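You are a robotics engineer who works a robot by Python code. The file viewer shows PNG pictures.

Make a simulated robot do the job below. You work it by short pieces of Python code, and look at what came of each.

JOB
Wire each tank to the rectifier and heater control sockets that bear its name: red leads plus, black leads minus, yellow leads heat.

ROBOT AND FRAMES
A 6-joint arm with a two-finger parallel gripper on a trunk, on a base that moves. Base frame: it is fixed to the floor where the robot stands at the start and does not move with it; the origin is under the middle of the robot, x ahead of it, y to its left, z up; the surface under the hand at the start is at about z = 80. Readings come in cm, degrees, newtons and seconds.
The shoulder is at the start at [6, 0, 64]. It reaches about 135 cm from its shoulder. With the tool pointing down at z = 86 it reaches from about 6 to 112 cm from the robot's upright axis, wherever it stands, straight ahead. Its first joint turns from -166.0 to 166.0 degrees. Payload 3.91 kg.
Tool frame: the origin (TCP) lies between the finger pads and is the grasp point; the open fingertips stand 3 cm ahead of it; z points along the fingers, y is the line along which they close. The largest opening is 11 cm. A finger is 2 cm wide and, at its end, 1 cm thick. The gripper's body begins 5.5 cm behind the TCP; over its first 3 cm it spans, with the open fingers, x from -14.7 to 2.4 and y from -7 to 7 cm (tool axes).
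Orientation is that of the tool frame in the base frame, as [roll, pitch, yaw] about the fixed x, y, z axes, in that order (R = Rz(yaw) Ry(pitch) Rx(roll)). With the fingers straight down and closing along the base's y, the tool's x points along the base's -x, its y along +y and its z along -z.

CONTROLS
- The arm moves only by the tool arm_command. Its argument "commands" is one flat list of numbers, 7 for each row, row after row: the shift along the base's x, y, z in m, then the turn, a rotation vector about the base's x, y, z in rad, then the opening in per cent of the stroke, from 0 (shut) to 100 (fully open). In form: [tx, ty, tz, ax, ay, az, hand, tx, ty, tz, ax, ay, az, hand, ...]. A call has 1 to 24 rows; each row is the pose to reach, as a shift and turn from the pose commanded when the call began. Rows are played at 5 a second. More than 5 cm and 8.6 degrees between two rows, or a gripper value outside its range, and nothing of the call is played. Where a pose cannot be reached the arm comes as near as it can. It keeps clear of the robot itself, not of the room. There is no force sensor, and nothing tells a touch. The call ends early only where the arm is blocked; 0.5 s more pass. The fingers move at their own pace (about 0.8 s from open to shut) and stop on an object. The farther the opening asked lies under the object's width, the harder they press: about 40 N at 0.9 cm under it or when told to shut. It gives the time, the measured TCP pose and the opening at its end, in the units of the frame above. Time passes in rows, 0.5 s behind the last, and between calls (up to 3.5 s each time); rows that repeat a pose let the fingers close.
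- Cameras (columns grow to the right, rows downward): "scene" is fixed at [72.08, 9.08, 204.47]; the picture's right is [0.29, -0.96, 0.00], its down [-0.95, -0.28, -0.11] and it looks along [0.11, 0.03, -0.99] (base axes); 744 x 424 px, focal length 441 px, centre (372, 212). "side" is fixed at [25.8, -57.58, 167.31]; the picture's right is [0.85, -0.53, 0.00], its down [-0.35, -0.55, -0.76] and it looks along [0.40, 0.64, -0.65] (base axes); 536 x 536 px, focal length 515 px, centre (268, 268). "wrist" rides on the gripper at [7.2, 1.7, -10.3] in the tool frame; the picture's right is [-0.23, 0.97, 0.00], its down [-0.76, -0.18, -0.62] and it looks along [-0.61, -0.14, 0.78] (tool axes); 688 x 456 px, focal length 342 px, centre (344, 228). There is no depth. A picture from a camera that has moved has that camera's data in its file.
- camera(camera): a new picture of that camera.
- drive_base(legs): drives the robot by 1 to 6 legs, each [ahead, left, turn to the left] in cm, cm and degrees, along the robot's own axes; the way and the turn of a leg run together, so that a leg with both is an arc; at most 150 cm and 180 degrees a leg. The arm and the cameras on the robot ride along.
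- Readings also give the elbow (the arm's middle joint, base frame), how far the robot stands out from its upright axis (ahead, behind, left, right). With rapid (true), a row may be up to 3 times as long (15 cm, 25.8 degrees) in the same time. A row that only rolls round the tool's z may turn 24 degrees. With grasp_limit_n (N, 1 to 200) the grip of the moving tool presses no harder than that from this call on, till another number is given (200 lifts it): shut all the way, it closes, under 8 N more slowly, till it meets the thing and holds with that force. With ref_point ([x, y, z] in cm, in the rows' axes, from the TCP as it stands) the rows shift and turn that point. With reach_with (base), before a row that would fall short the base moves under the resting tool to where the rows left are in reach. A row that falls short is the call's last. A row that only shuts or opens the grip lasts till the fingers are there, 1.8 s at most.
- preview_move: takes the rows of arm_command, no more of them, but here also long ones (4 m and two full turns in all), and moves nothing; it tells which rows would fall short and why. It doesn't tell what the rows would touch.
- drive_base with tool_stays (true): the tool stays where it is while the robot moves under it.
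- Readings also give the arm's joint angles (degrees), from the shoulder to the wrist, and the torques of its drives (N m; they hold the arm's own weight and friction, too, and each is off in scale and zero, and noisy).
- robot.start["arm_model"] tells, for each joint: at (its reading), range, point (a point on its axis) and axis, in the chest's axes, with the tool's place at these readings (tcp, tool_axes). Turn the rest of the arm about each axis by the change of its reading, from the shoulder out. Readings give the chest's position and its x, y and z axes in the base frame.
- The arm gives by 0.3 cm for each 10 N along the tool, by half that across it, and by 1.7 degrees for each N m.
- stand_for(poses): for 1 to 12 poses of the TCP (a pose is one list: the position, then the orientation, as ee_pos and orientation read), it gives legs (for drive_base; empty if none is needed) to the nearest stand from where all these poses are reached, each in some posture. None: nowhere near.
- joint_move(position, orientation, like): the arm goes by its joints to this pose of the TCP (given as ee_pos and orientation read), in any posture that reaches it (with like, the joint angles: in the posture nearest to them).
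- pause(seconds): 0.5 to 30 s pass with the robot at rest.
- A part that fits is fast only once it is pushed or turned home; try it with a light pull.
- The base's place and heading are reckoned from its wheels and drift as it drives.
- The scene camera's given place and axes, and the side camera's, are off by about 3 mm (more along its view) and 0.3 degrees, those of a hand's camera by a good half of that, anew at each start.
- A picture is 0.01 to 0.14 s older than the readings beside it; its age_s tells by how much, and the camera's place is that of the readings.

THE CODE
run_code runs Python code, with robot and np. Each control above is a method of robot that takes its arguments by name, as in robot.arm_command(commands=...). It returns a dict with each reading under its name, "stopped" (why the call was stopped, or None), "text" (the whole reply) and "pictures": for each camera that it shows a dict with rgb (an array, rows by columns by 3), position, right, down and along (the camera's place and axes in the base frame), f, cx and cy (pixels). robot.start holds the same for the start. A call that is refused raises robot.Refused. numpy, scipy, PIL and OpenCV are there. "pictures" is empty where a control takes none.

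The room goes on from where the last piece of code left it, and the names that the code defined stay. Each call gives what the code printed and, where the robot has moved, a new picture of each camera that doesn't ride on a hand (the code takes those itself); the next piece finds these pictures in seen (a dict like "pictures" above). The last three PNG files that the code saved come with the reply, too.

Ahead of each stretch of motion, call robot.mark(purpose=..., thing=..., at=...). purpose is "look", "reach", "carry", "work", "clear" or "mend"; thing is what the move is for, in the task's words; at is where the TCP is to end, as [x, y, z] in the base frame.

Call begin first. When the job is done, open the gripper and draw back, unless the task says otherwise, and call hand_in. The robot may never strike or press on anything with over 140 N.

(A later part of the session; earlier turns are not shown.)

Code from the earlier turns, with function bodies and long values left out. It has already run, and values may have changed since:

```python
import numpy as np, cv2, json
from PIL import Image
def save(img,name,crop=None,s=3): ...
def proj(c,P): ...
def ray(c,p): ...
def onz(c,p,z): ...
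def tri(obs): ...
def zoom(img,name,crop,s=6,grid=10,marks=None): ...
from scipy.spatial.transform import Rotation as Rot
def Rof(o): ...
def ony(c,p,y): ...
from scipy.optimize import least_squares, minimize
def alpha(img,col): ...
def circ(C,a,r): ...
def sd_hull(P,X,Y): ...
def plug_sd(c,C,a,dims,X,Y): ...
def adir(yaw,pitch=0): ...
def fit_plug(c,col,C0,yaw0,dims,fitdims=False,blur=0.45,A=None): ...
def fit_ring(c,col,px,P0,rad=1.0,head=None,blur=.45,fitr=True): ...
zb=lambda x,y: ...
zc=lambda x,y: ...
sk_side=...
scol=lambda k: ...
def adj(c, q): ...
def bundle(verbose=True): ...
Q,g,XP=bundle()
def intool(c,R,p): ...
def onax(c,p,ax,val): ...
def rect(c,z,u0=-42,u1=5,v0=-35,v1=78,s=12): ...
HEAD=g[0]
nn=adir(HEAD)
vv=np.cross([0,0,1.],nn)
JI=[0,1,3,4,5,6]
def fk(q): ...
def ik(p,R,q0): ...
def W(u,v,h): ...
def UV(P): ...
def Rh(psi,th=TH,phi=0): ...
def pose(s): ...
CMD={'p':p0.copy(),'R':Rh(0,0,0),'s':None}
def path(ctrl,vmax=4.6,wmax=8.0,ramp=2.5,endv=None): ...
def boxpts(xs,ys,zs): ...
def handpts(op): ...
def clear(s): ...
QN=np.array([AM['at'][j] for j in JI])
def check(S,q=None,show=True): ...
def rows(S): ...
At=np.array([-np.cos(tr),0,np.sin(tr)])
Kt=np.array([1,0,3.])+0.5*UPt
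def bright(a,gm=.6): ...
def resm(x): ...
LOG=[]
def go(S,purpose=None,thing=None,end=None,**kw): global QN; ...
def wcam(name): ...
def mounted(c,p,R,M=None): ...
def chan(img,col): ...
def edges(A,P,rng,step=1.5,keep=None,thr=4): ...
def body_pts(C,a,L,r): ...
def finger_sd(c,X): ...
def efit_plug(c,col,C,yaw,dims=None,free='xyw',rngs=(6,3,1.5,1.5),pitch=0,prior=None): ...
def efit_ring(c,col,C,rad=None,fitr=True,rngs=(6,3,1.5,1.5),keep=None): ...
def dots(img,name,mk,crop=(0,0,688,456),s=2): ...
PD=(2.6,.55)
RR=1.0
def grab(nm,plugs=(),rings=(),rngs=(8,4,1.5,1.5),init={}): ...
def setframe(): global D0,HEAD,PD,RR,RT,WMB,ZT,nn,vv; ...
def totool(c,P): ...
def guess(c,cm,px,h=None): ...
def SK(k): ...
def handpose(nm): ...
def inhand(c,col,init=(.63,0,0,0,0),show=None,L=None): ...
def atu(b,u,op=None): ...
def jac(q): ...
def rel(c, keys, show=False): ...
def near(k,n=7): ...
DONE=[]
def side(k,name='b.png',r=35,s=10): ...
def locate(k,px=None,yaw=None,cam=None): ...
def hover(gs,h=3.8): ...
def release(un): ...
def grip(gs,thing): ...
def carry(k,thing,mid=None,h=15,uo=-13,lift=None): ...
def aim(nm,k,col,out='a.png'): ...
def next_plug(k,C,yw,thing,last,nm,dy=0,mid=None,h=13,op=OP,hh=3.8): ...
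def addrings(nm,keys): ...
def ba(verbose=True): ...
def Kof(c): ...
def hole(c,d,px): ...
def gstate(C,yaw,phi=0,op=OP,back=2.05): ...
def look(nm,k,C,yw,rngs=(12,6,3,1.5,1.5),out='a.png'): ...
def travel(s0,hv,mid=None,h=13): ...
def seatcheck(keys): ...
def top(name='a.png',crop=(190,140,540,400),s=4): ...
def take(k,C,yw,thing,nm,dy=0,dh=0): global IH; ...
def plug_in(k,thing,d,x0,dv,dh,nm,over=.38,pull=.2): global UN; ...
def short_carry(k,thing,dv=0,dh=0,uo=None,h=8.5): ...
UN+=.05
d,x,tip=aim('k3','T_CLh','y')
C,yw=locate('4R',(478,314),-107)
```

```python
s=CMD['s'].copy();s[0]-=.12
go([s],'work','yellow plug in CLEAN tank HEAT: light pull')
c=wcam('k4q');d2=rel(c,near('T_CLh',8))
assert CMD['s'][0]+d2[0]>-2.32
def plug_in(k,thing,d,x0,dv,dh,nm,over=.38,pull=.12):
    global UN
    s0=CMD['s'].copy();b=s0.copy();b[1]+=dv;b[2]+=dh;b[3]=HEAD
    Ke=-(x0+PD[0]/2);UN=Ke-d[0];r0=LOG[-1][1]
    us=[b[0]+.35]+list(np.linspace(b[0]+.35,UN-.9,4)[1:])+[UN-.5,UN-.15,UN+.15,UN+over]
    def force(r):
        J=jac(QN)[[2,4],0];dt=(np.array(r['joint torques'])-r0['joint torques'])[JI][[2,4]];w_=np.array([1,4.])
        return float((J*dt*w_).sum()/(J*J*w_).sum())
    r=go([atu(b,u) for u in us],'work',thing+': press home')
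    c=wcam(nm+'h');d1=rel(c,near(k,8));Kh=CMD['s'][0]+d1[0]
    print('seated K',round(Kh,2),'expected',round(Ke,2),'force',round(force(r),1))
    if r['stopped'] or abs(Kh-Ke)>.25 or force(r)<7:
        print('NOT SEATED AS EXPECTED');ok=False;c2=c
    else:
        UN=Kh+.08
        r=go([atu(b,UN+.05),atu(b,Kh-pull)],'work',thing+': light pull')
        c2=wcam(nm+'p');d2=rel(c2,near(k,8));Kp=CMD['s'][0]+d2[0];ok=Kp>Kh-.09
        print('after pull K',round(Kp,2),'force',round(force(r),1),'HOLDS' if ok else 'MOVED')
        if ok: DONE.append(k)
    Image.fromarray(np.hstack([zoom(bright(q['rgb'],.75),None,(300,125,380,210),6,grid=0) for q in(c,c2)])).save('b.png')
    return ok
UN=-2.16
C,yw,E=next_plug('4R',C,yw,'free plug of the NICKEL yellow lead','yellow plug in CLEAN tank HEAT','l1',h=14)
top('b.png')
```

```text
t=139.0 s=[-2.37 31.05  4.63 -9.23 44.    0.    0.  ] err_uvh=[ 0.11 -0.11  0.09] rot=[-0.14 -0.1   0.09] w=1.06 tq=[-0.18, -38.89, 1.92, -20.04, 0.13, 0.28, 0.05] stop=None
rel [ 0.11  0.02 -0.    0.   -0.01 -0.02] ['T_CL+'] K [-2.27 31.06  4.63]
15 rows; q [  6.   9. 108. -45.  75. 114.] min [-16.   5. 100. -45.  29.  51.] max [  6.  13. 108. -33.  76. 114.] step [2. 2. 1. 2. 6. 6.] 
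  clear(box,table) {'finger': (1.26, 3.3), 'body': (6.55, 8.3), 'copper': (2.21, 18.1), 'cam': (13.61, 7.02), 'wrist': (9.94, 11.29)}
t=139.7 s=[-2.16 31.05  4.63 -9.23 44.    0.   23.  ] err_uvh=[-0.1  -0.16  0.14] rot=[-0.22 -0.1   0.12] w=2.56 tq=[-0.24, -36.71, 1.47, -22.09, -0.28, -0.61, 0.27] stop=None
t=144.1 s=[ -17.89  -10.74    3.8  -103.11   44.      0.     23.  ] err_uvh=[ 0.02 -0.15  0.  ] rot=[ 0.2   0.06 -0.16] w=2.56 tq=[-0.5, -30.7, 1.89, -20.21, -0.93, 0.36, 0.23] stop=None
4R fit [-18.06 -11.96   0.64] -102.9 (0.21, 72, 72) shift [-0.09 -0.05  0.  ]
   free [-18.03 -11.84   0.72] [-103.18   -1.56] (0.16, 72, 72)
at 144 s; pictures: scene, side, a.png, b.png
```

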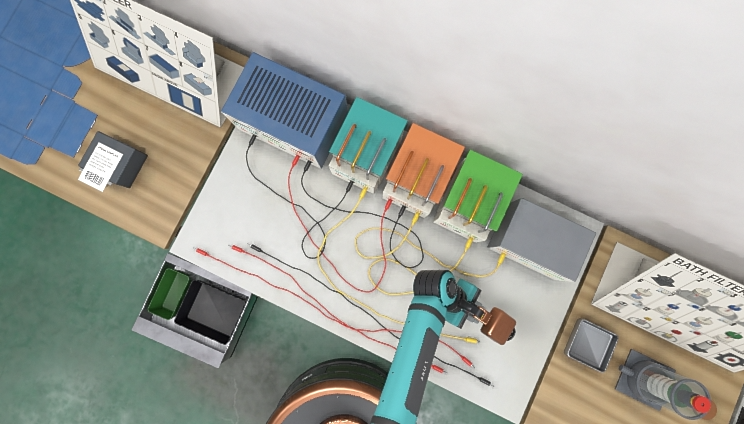

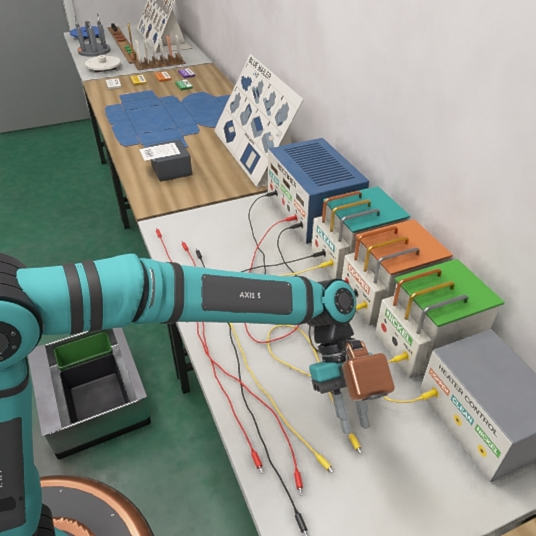

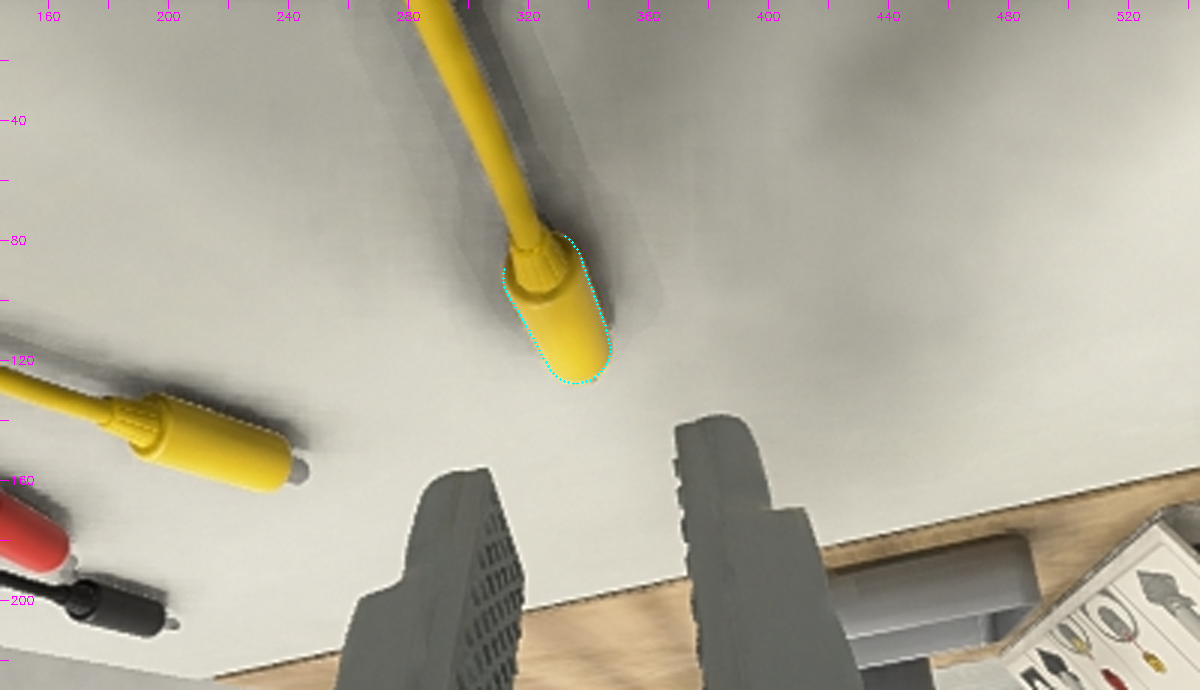

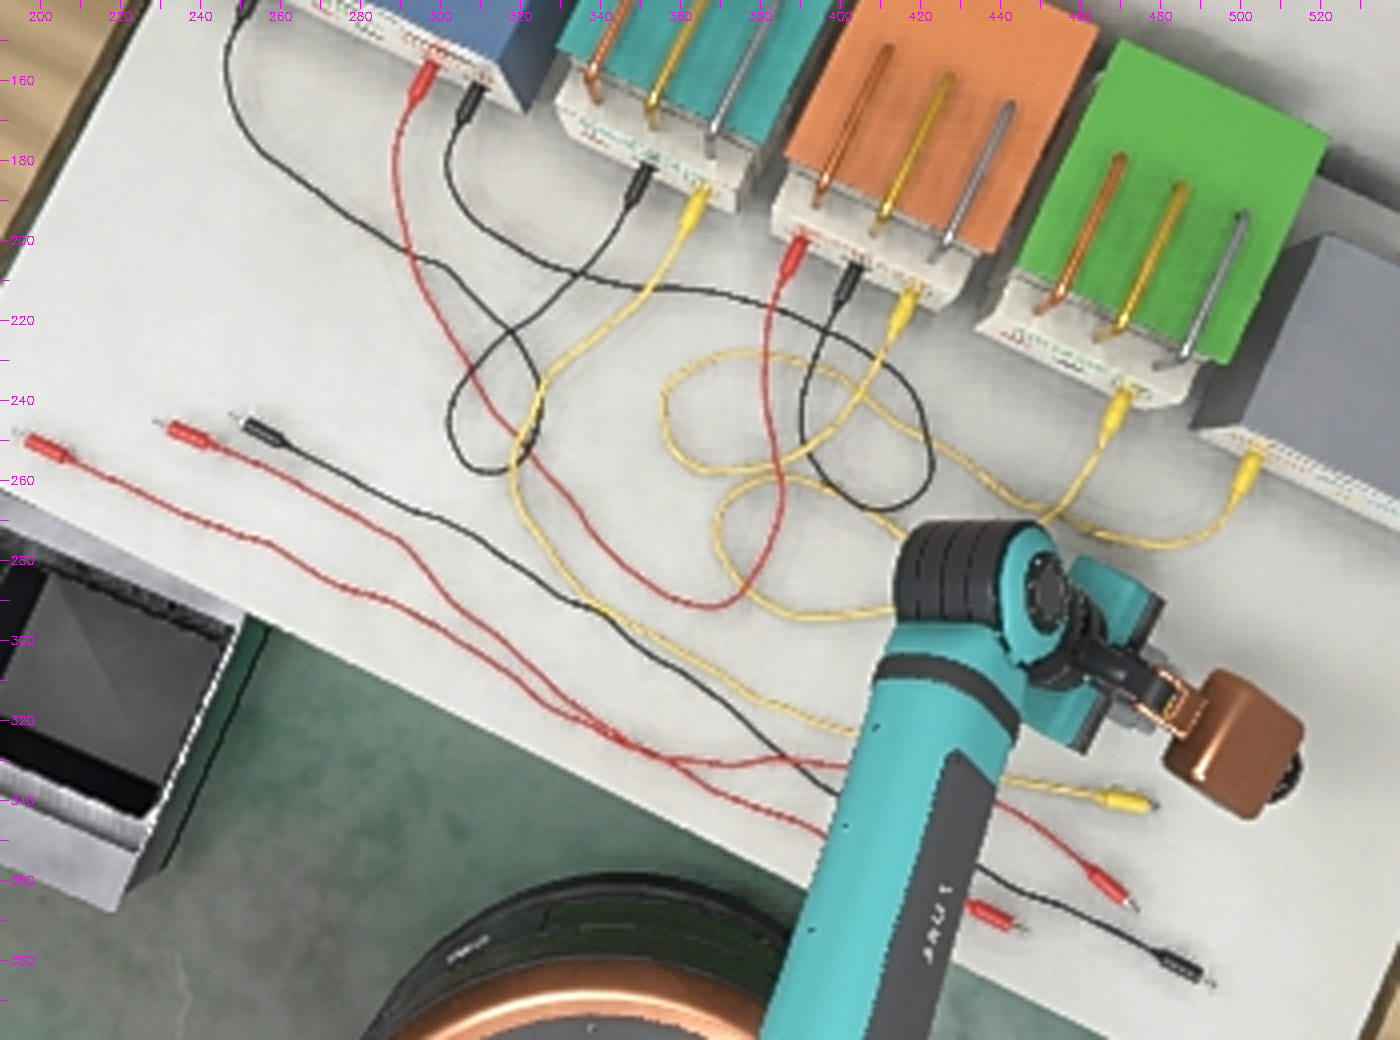

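```python
take('4R',C+adir(yw)*.03,yw,'free plug of the NICKEL yellow lead','l2')
short_carry('H_NIh','yellow lead to heater control NICKEL',dv=.08,dh=.02,uo=-14)
d,x,tip=aim('l3','H_NIh','y')
```

```text
5 rows; q [  6.  10. 110. -46.  73. 116.] min [  6.   9. 108. -46.  73. 114.] max [  6.  10. 110. -45.  76. 116.] step [0. 1. 1. 0. 1. 1.] 
  clear(box,table) {'finger': (14.85, 0.14), 'body': (11.72, 5.14), 'copper': (14.27, 14.94), 'cam': (13.66, 3.86), 'wrist': (11.74, 8.13)}
t=145.8 s=[ -18.02  -11.33    0.64 -102.87   44.      0.      0.  ] err_uvh=[-0.17 -0.05 -0.02] rot=[0.01 0.14 0.13] w=1.0 tq=[-0.16, -32.14, 1.77, -19.84, -0.78, 0.58, 0.21] stop=None
in hand [ 0.59  0.01 -0.   -0.12  0.18] tip(a,y,up) [3.47 0.01 0.01] n 43 rms 0.2688136876971476
15 rows; q [ 31.  10. 106.  36.  27. -49.] min [  6.   2. 106. -46.  26. -49.] max [ 31.  10. 111.  36.  73. 116.] step [ 3.  2.  1. 16.  5. 22.] 
  clear(box,table) {'finger': (3.16, 1.15), 'body': (7.92, 6.21), 'copper': (6.33, 15.92), 'cam': (14.23, 5.01), 'wrist': (11.79, 9.25)}
t=149.2 s=[ -4.6  -23.85   4.65  -9.23  44.     0.     0.  ] err_uvh=[-0.12 -0.27  0.01] rot=[-0.14  0.1  -0.01] w=1.04 tq=[0.16, -33.89, 1.36, -21.45, 0.46, -0.84, 0.23] stop=None
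rel [-0.06 -0.16 -0.03 -0.01  0.01 -0.  ] ['H_CLh'] K [ -4.66 -24.01   4.62]
in hand [ 0.58  0.01 -0.02 -0.43 -0.18] tip(a,y,up) [ 3.46 -0.01 -0.03] n 40 rms 0.3544441482846335
socket [ -0.   -23.93   4.63] K offset [-0.08 -0.01] tip offset [-0.1  -0.04]
at 149 s; pictures: scene, side, c.png, a.png
```

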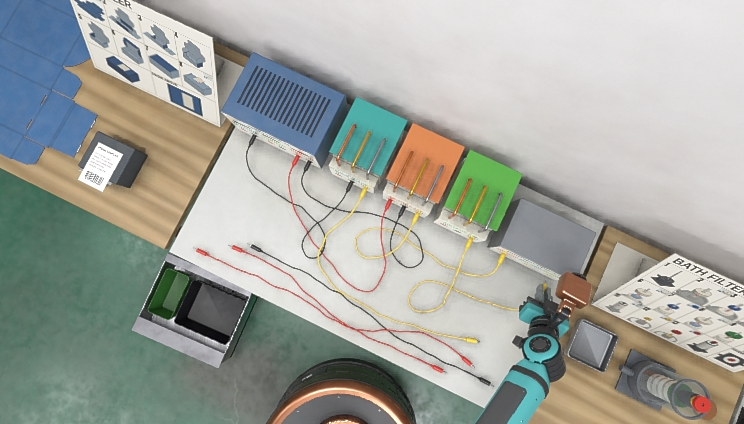

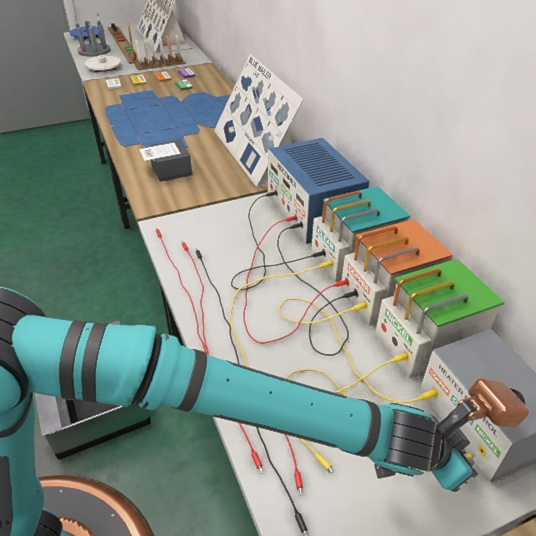

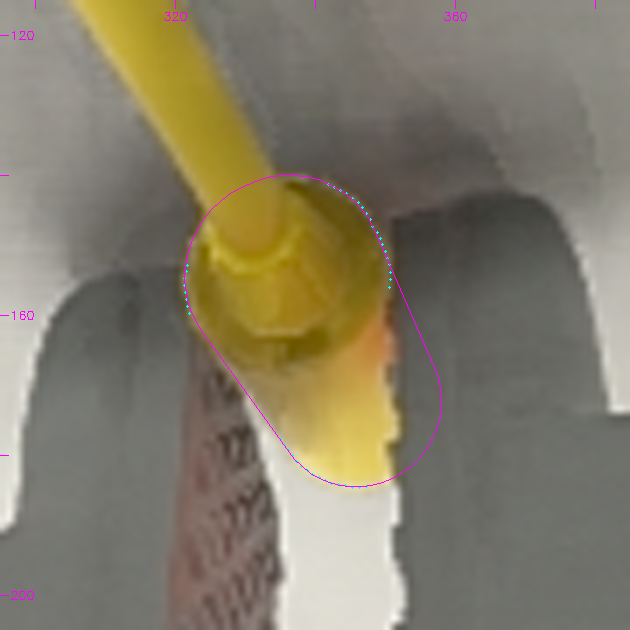

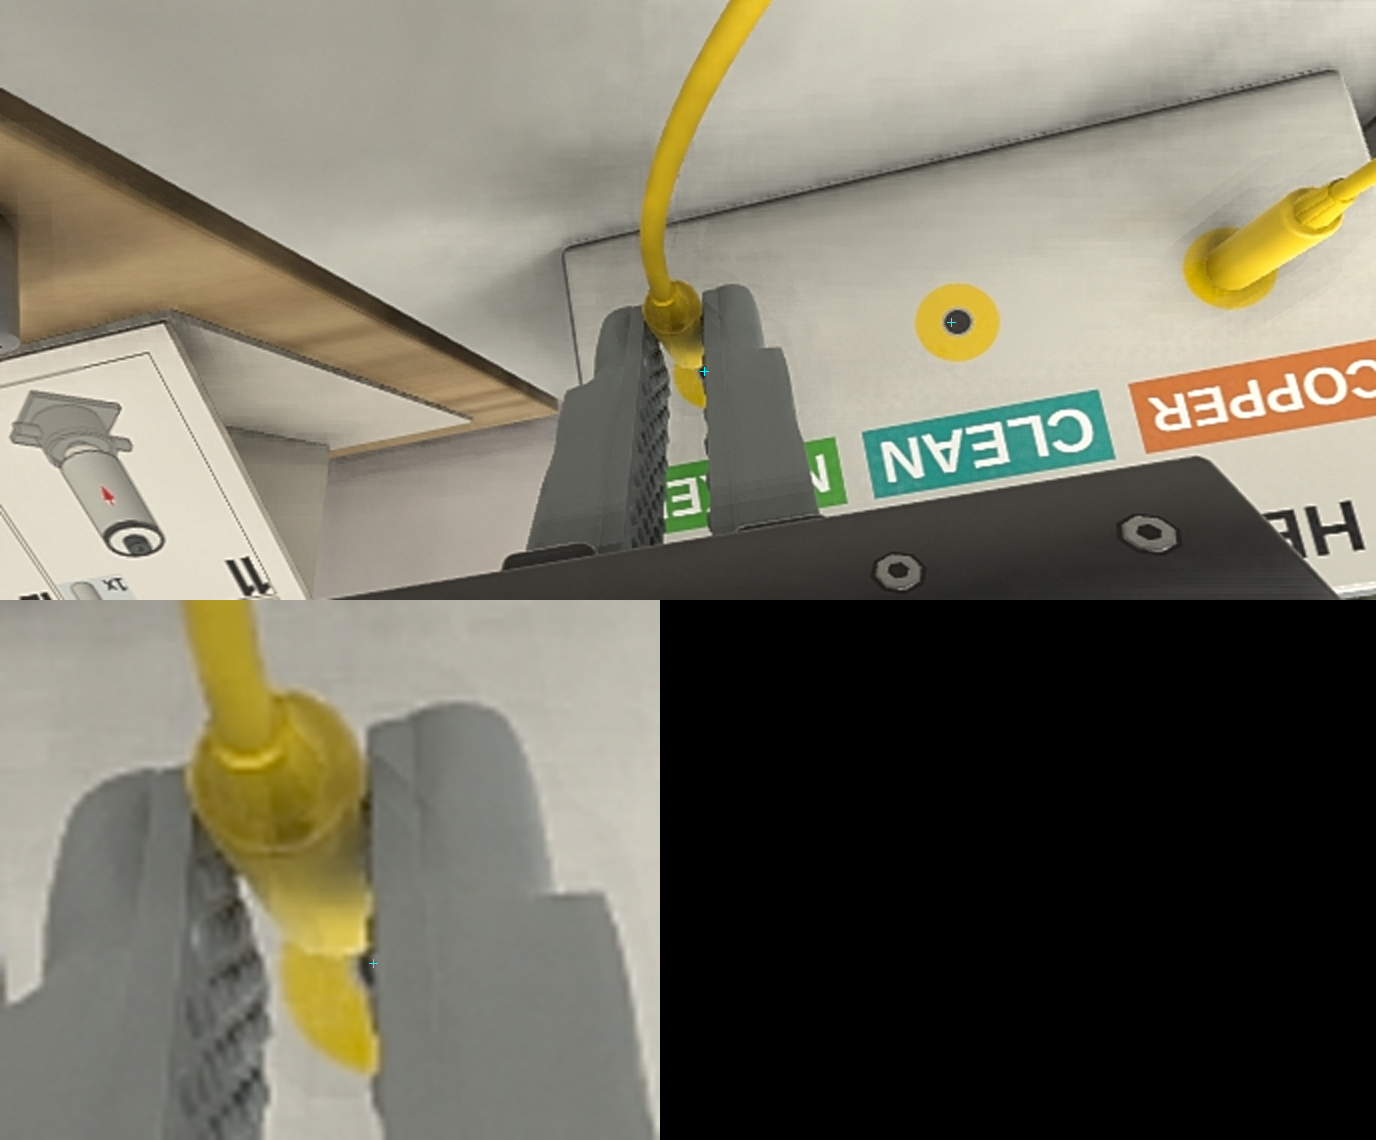

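```python
ok=plug_in('H_NIh','yellow plug in heater control NICKEL',d,.75,.09,.03,'l4')
top(crop=(230,140,580,400));C,yw=locate('6R',(473,340),-84)
```

```text
t=151.2 s=[ -1.7  -23.76   4.68  -9.23  44.     0.     0.  ] err_uvh=[-0.45 -0.16  0.05] rot=[-0.    0.6   0.03] w=1.04 tq=[-2.57, -32.72, 0.9, -25.6, 1.28, -2.34, 0.07] stop=None
rel [-0.42 -0.14 -0.03 -0.    0.09  0.02] ['H_CLh'] K [ -2.12 -23.9    4.65]
seated K -2.12 expected -2.13 force 12.4
t=151.8 s=[ -2.24 -23.76   4.68  -9.23  44.     0.     0.  ] err_uvh=[ 0.07 -0.14  0.02] rot=[-0.14  0.1  -0.01] w=1.04 tq=[-0.4, -35.81, 1.45, -20.81, 0.34, -0.21, 0.28] stop=None
rel [ 0.14 -0.13 -0.05 -0.    0.02 -0.02] ['H_CLh'] K [ -2.1  -23.89   4.63]
after pull K -2.1 force -3.0 HOLDS
6R was [-24.93 -11.79   0.57] -99.2 now [-25.08 -13.24   0.57] -83.6 0.07
at 152 s; pictures: scene, side, b.png, a.png
```

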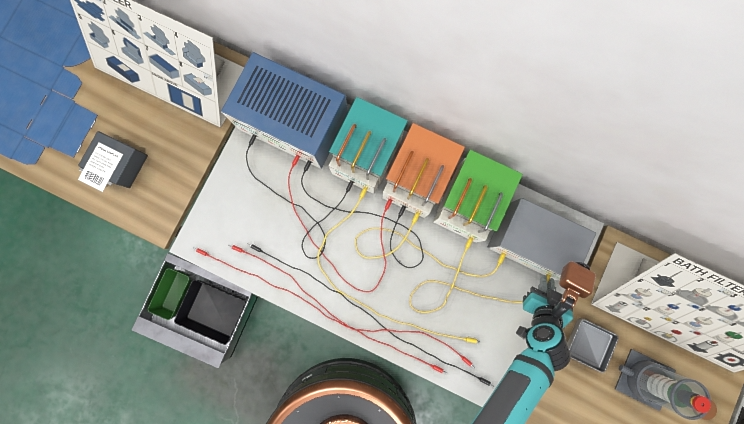

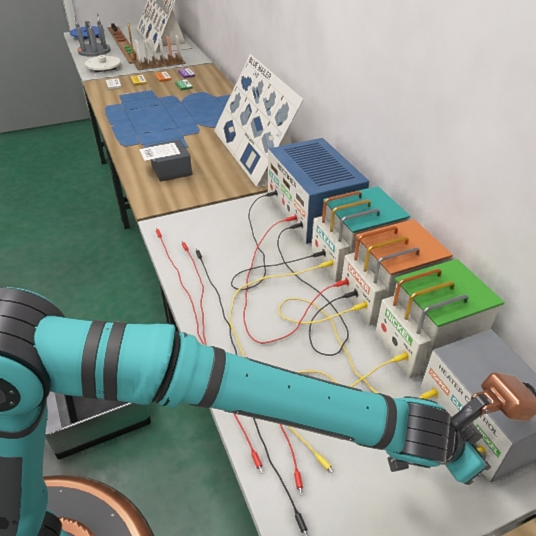

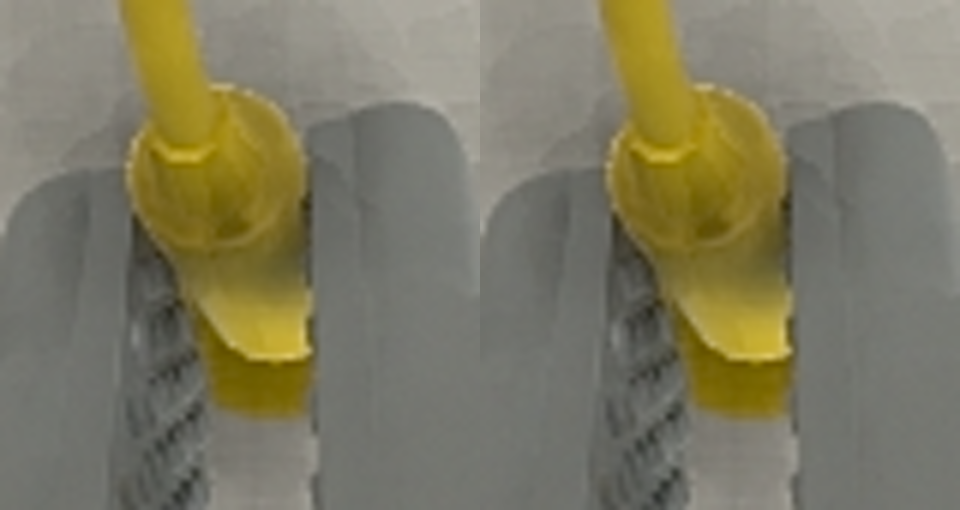

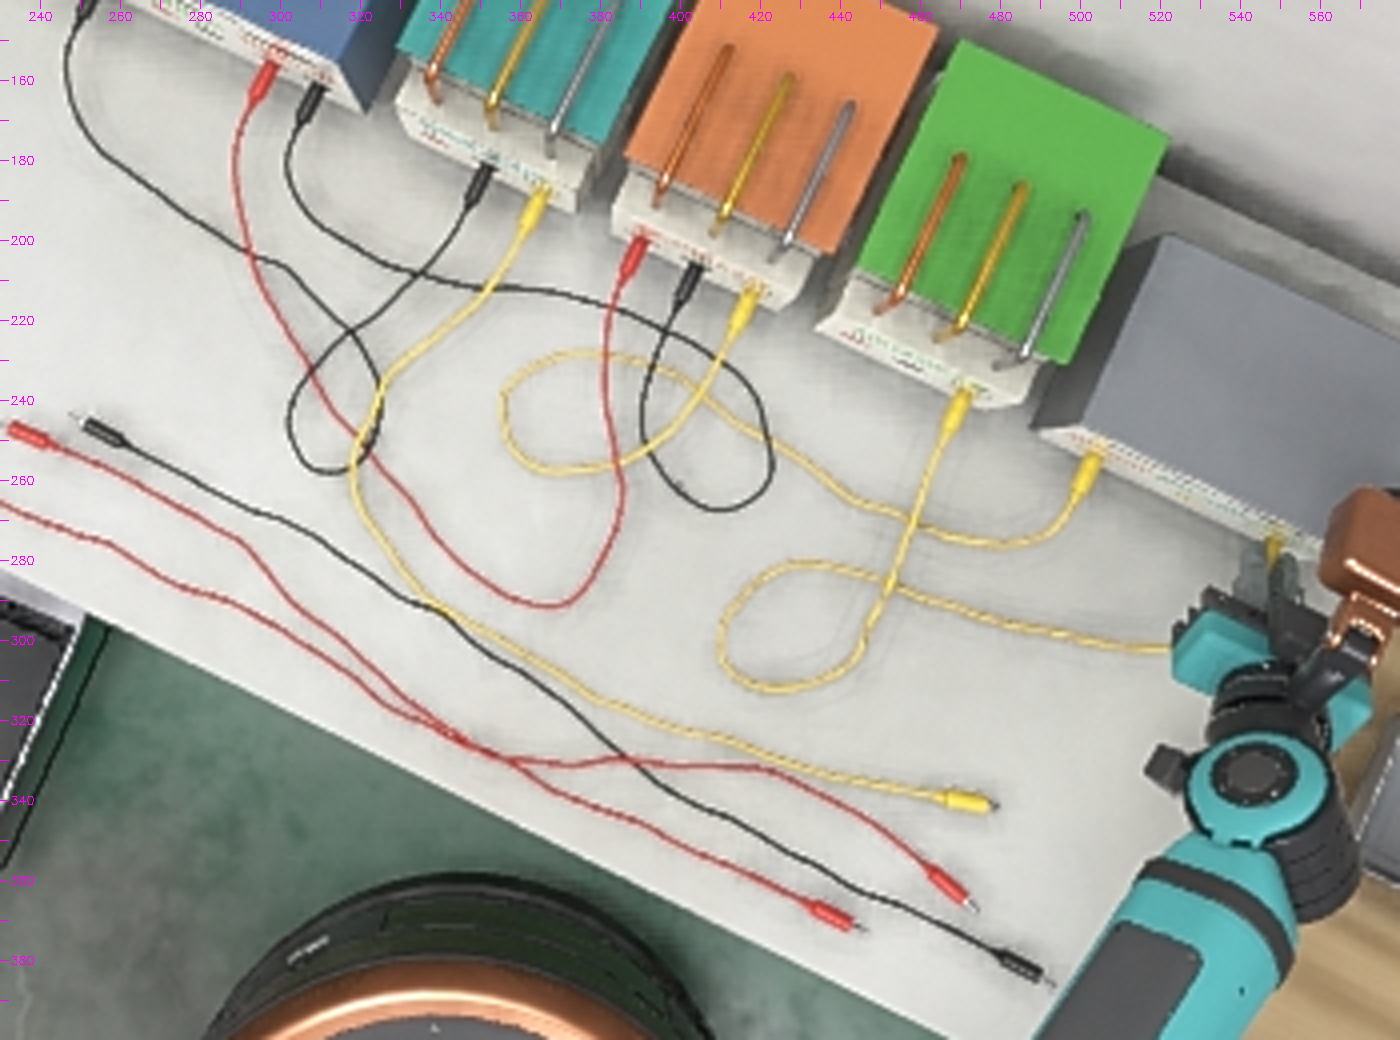

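```python
C,yw,E=next_plug('6R',C,yw,'free plug of the CLEAN yellow lead','yellow plug in heater control NICKEL','m1',h=11)
```

```text
13 rows; q [  7.  -3. 122. -51.  60. 103.] min [  7.  -4. 103. -51.  27. -47.] max [ 31.  12. 122.  34.  61. 103.] step [ 3.  3.  3. 13.  5. 18.] 
  clear(box,table) {'finger': (1.13, 3.3), 'body': (5.84, 8.3), 'copper': (7.13, 18.1), 'cam': (15.37, 7.02), 'wrist': (10.45, 11.29)}
t=152.6 s=[ -2.04 -23.76   4.68  -9.23  44.     0.    23.  ] err_uvh=[ 0.01 -0.08  0.05] rot=[-0.14  0.1  -0.11] w=2.54 tq=[-0.39, -34.88, 1.6, -21.45, 0.45, -0.73, 0.15] stop=None
t=155.8 s=[-25.4  -12.12   3.8  -83.56  44.     0.    23.  ] err_uvh=[-0.03 -0.04  0.05] rot=[ 0.12 -0.04 -0.07] w=2.54 tq=[0.22, -19.99, 1.36, -20.53, -0.79, 0.27, 0.13] stop=None
6R fit [-25.09 -13.2    0.64] -83.8 (0.2, 73, 73) shift [-0.01  0.04  0.  ]
   free [-25.11 -13.07   0.73] [-84.21  -1.86] (0.07, 72, 72)
at 156 s; pictures: scene, side, a.png
```

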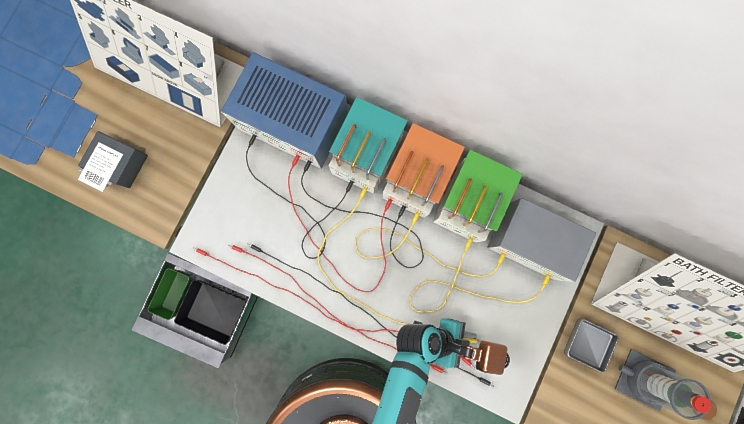

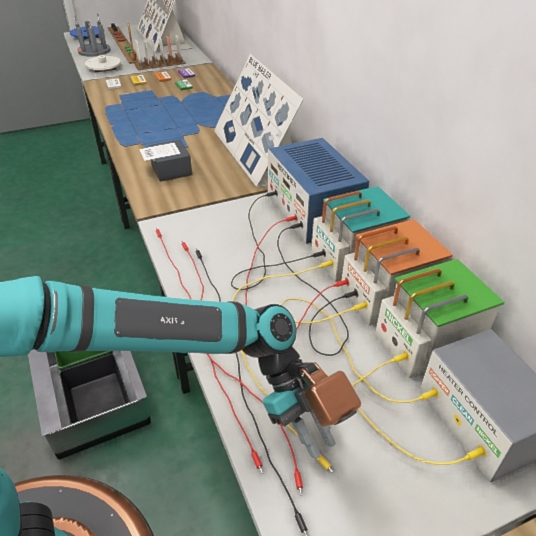

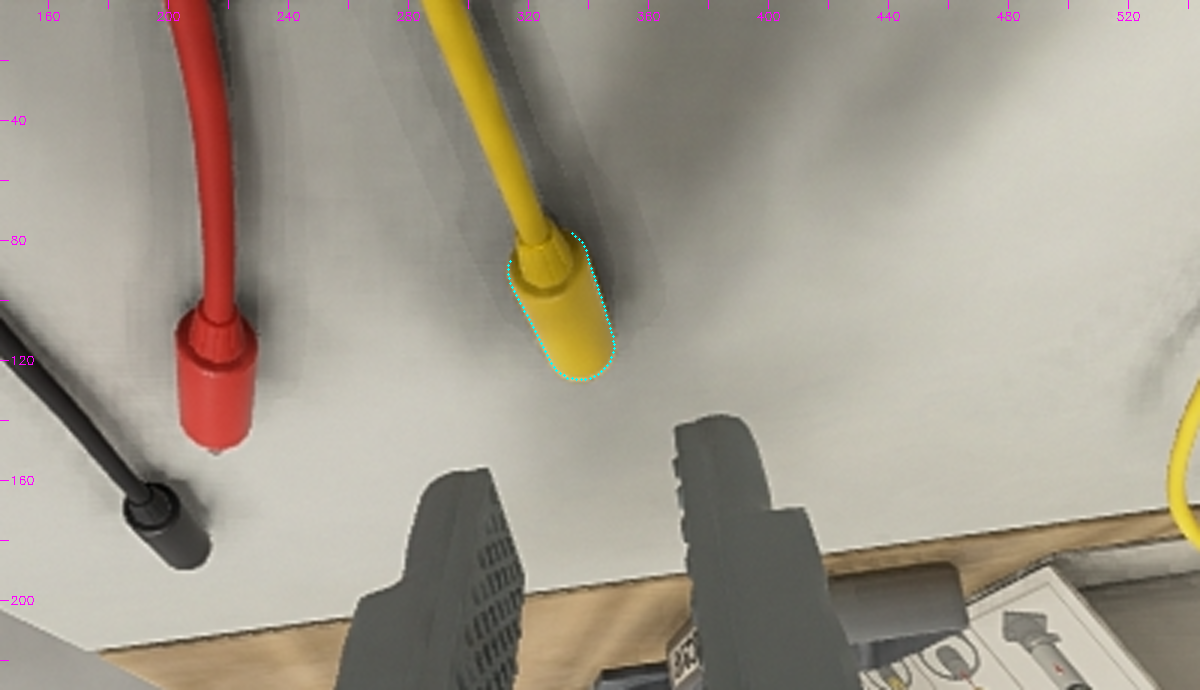

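```python
take('6R',C+adir(yw)*.03,yw,'free plug of the CLEAN yellow lead','m2')
short_carry('H_CLh','yellow lead to heater control CLEAN',dv=.14,dh=.03,uo=-18,h=14)
d,x,tip=aim('m3','H_CLh','y')
```

```text
5 rows; q [  8.  -1. 124. -53.  58. 106.] min [  7.  -3. 122. -53.  58. 102.] max [  8.  -1. 124. -51.  60. 106.] step [0. 1. 1. 1. 1. 1.] 
  clear(box,table) {'finger': (22.67, 0.14), 'body': (20.79, 5.14), 'copper': (20.79, 14.94), 'cam': (25.58, 3.86), 'wrist': (23.74, 8.13)}
t=157.5 s=[-25.26 -12.59   0.64 -83.84  44.     0.     0.  ] err_uvh=[-0.02  0.01  0.15] rot=[ 0.15  0.19 -0.  ] w=1.06 tq=[0.28, -20.89, 1.07, -19.47, -0.81, 0.26, 0.11] stop=None
in hand [ 0.59  0.02  0.   -0.53 -0.32] tip(a,y,up) [ 3.47 -0.01 -0.01] n 45 rms 0.2619197821391041
13 rows; q [ 26.   8. 108.  30.  23. -40.] min [  8.  -5. 108. -52.  23. -40.] max [ 26.   8. 124.  30.  58. 106.] step [ 2.  3.  2. 15.  4. 20.] 
  clear(box,table) {'finger': (3.16, 1.15), 'body': (7.92, 6.21), 'copper': (6.34, 15.92), 'cam': (17.45, 5.0), 'wrist': (11.8, 9.25)}
t=160.6 s=[ -4.6  -17.18   4.66  -9.23  44.     0.     0.  ] err_uvh=[-0.07 -0.15 -0.03] rot=[ 0.07 -0.1  -0.21] w=1.06 tq=[0.13, -32.04, 1.08, -21.55, 0.49, -0.94, 0.17] stop=None
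rel [0. 0. 0. 0. 0. 0.] [] K [ -4.6  -17.18   4.66]
in hand [ 0.59  0.02 -0.01 -0.75 -0.36] tip(a,y,up) [ 3.48 -0.02 -0.03] n 35 rms 0.3182645386955504
socket [ -0.   -17.32   4.63] K offset [0.14 0.03] tip offset [0.12 0.  ]
at 161 s; pictures: scene, side, c.png, a.png
```

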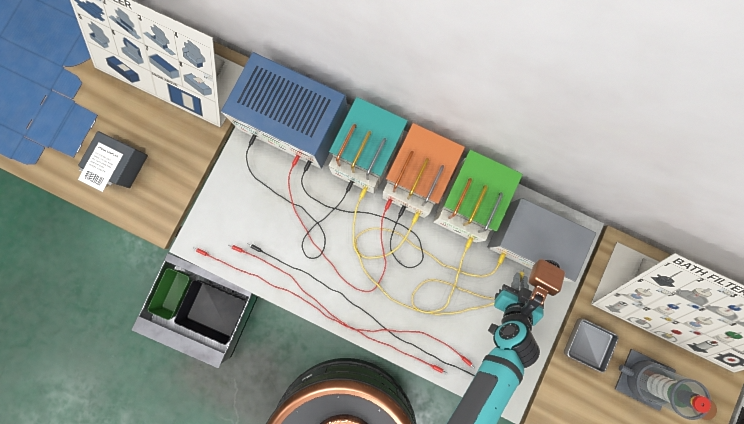

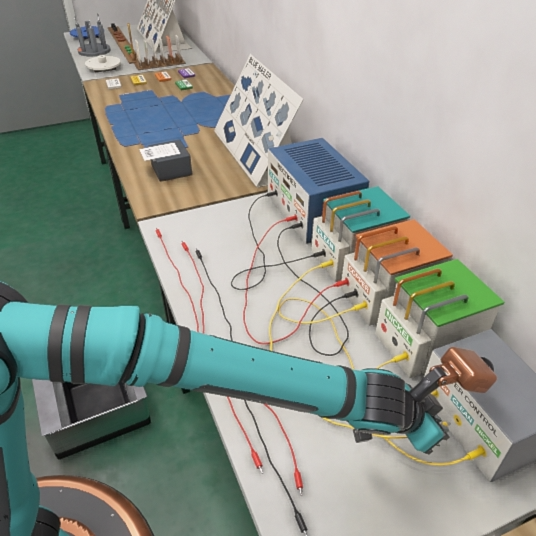

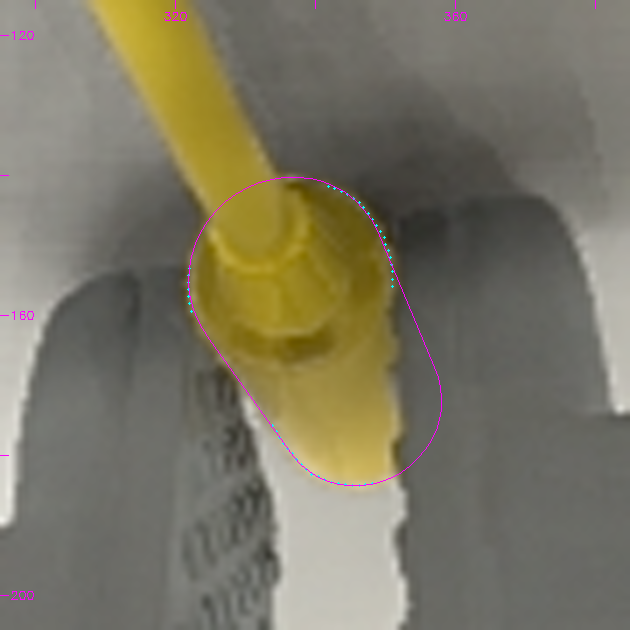

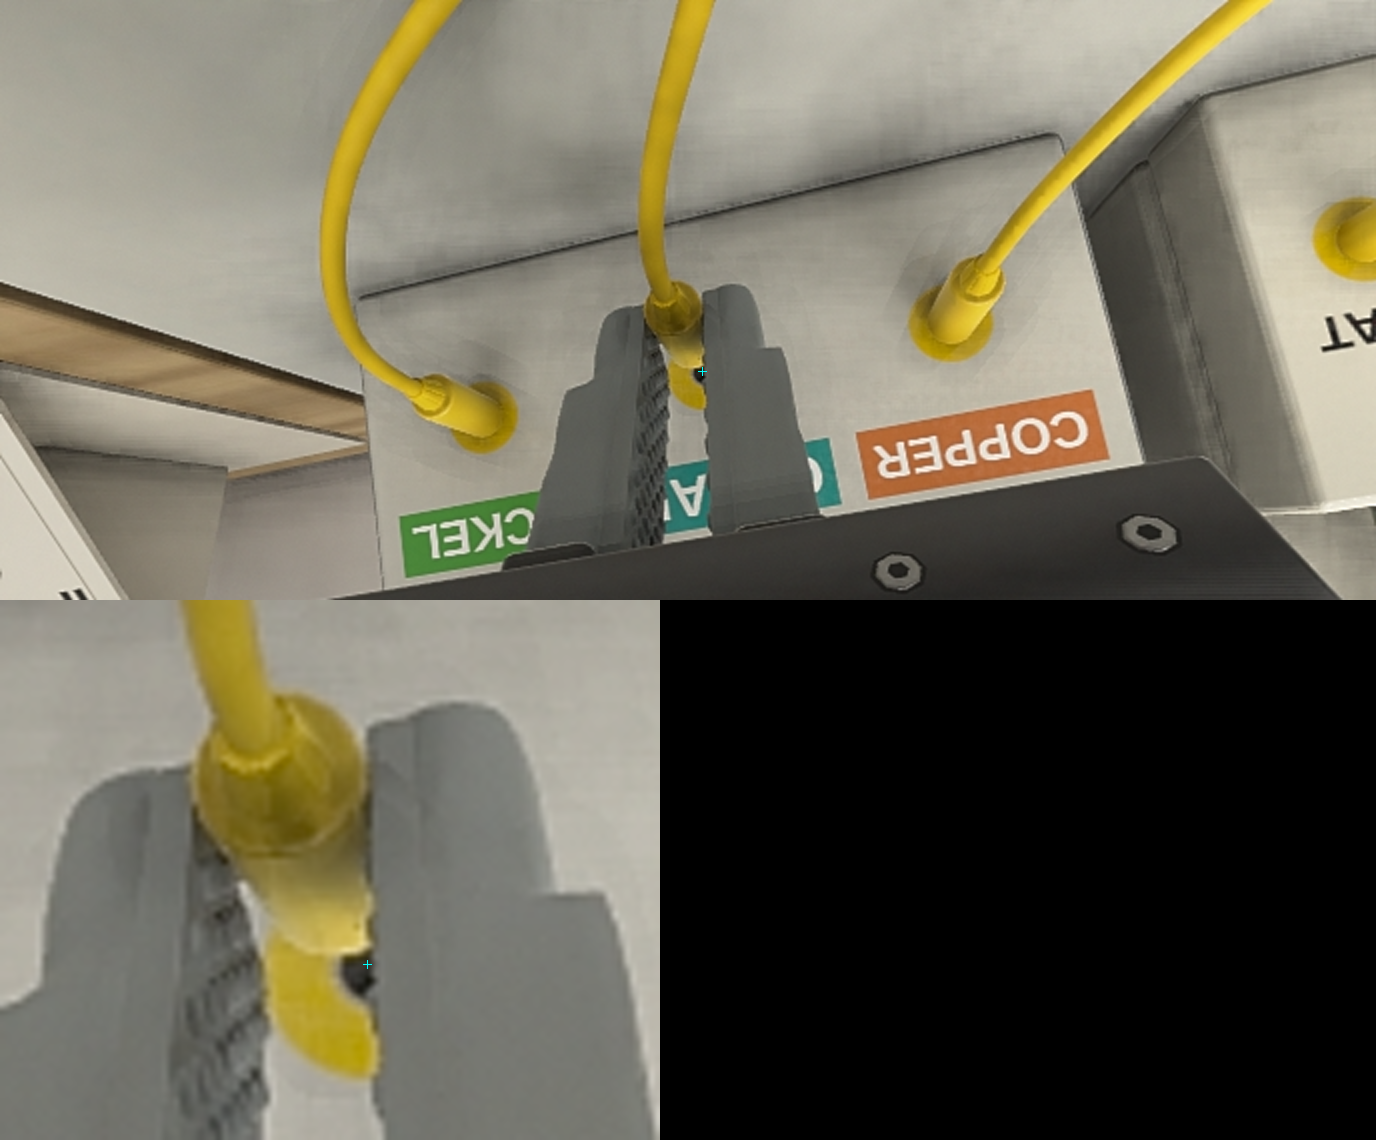

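```python
def near(k,n=7): return [k]+sorted([j for j in sk_side if j!=k],key=lambda j:abs(SK(j)[1]-SK(k)[1]))[:n]
def rel(c,keys,show=False):
    cm=mounted(c,*c['cmd'],WMB);Es=[]
    masks=[proj(cm,np.vstack([circ(XP[j],nn,.62),circ(XP[j]-nn*4.5,nn,.62)])) for j in DONE if abs(SK(j)[1]-c['s'][1])<24]
    masks.append(proj(WMB,np.vstack([circ(Kt+At*2.2,At,.62),circ(Kt-At*2.5,At,.62)])))
    keep=lambda X:np.min([sd_hull(m,X[:,0],X[:,1]) for m in masks],0)>3 if len(X) else np.zeros(0,bool)
    for k in keys:
        px=proj(cm,XP[k])
        if not(-15<px[0]<703) or abs(SK(k)[1]-c['s'][1])>26: continue
        A=chan(c['rgb'],scol(k));E=edges(A,proj(cm,circ(XP[k],nn,RR)),9,keep=lambda X:(finger_sd(c,X)>3)&keep(X),thr=10)
        if len(E)>=8: Es.append([k,E,A])
    p,R=c['cmd'];K=p+R@Kt;B=np.stack([nn,vv,[0,0,1.]],1)
    def cam(d):
        dR=Rot.from_rotvec(B@np.radians(d[3:])).as_matrix();return mounted(c,K+B@d[:3]+dR@(p-K),dR@R,WMB)
    def res(d):
        c2=cam(d)
        return np.concatenate([sd_hull(proj(c2,circ(XP[k],nn,RR)),E[:,0],E[:,1])/.5 for k,E,_ in Es]+[d[:3]/.3,d[3:]/.3])
    o=least_squares(res,np.zeros(6)+1e-3,loss='soft_l1')
    for e in Es: e[1]=edges(e[2],proj(cam(o.x),circ(XP[e[0]],nn,RR)),1.5,keep=lambda X:(finger_sd(c,X)>3)&keep(X),thr=10)
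    Es=[e for e in Es if len(e[1])>=6]
    o=least_squares(res,o.x,loss='soft_l1')
    print('rel',o.x,[(k,len(E)) for k,E,_ in Es],'rms',round(float(np.sqrt(np.mean(o.fun[:-6]**2)))*.5,2),'K',c['s'][:3]+o.x[:3]);return o.x
d,x,tip=aim('m3','H_CLh','y')
```

```text
rel [-0.1  -0.06 -0.03  0.14 -0.15 -0.08] [('H_COh', 60), ('H_NIh', 52), ('T_NIh', 53)] rms 0.14 K [ -4.7  -17.24   4.63]
in hand [ 0.6   0.02 -0.01 -0.48 -0.5 ] tip(a,y,up) [ 3.48 -0.   -0.04] n 35 rms 0.2860672212184692
socket [ -0.   -17.32   4.63] K offset [ 0.08 -0.  ] tip offset [ 0.08 -0.04]
at 161 s; pictures: a.png
```

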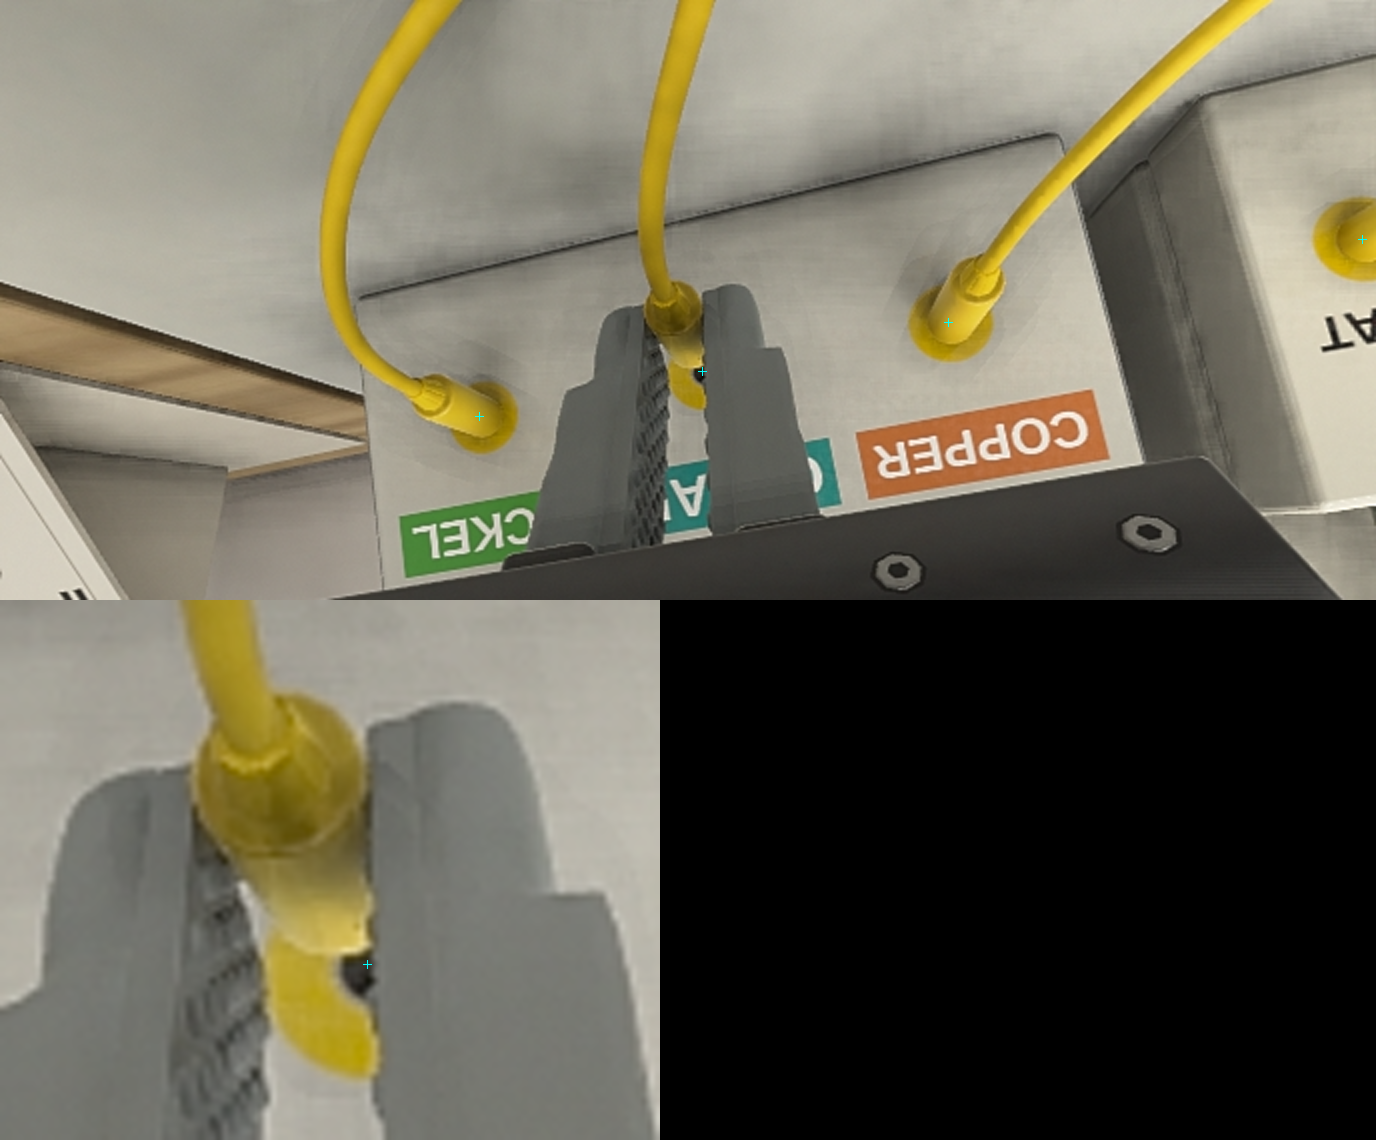

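```python
ok=plug_in('H_CLh','yellow plug in heater control CLEAN',d,.77,-.07,.03,'m4')
top();C,yw=locate('8R')
zoom(robot.camera(camera='side')['pictures']['side']['rgb'],'c.png',(170,290,260,420),9);
```

```text
t=162.5 s=[ -1.67 -17.25   4.69  -9.23  44.     0.     0.  ] err_uvh=[-0.61 -0.06  0.06] rot=[ 0.22  0.4  -0.07] w=1.06 tq=[-1.11, -31.06, 1.02, -26.03, 1.17, -3.17, -0.02] stop=None
rel [-0.57 -0.05 -0.04  0.23 -0.02 -0.13] [('H_COh', 69), ('H_NIh', 59)] rms 0.15 K [ -2.24 -17.3    4.65]
seated K -2.24 expected -2.15 force 14.1
t=163.1 s=[ -2.36 -17.25   4.69  -9.23  44.     0.     0.  ] err_uvh=[ 0.05 -0.05  0.02] rot=[ 0.07  0.1  -0.11] w=1.06 tq=[1.22, -33.01, 1.44, -21.2, -0.15, -0.83, 0.41] stop=None
rel [ 0.12 -0.05 -0.05  0.12 -0.08 -0.17] [('H_COh', 70), ('H_NIh', 58)] rms 0.14 K [ -2.24 -17.3    4.64]
after pull K -2.24 force -0.9 HOLDS
8R was [-30.78 -14.28   0.57] -112.8 now [-30.74 -14.41   0.57] -113.8 0.05
at 163 s; pictures: scene, side, b.png, a.png, c.png
```

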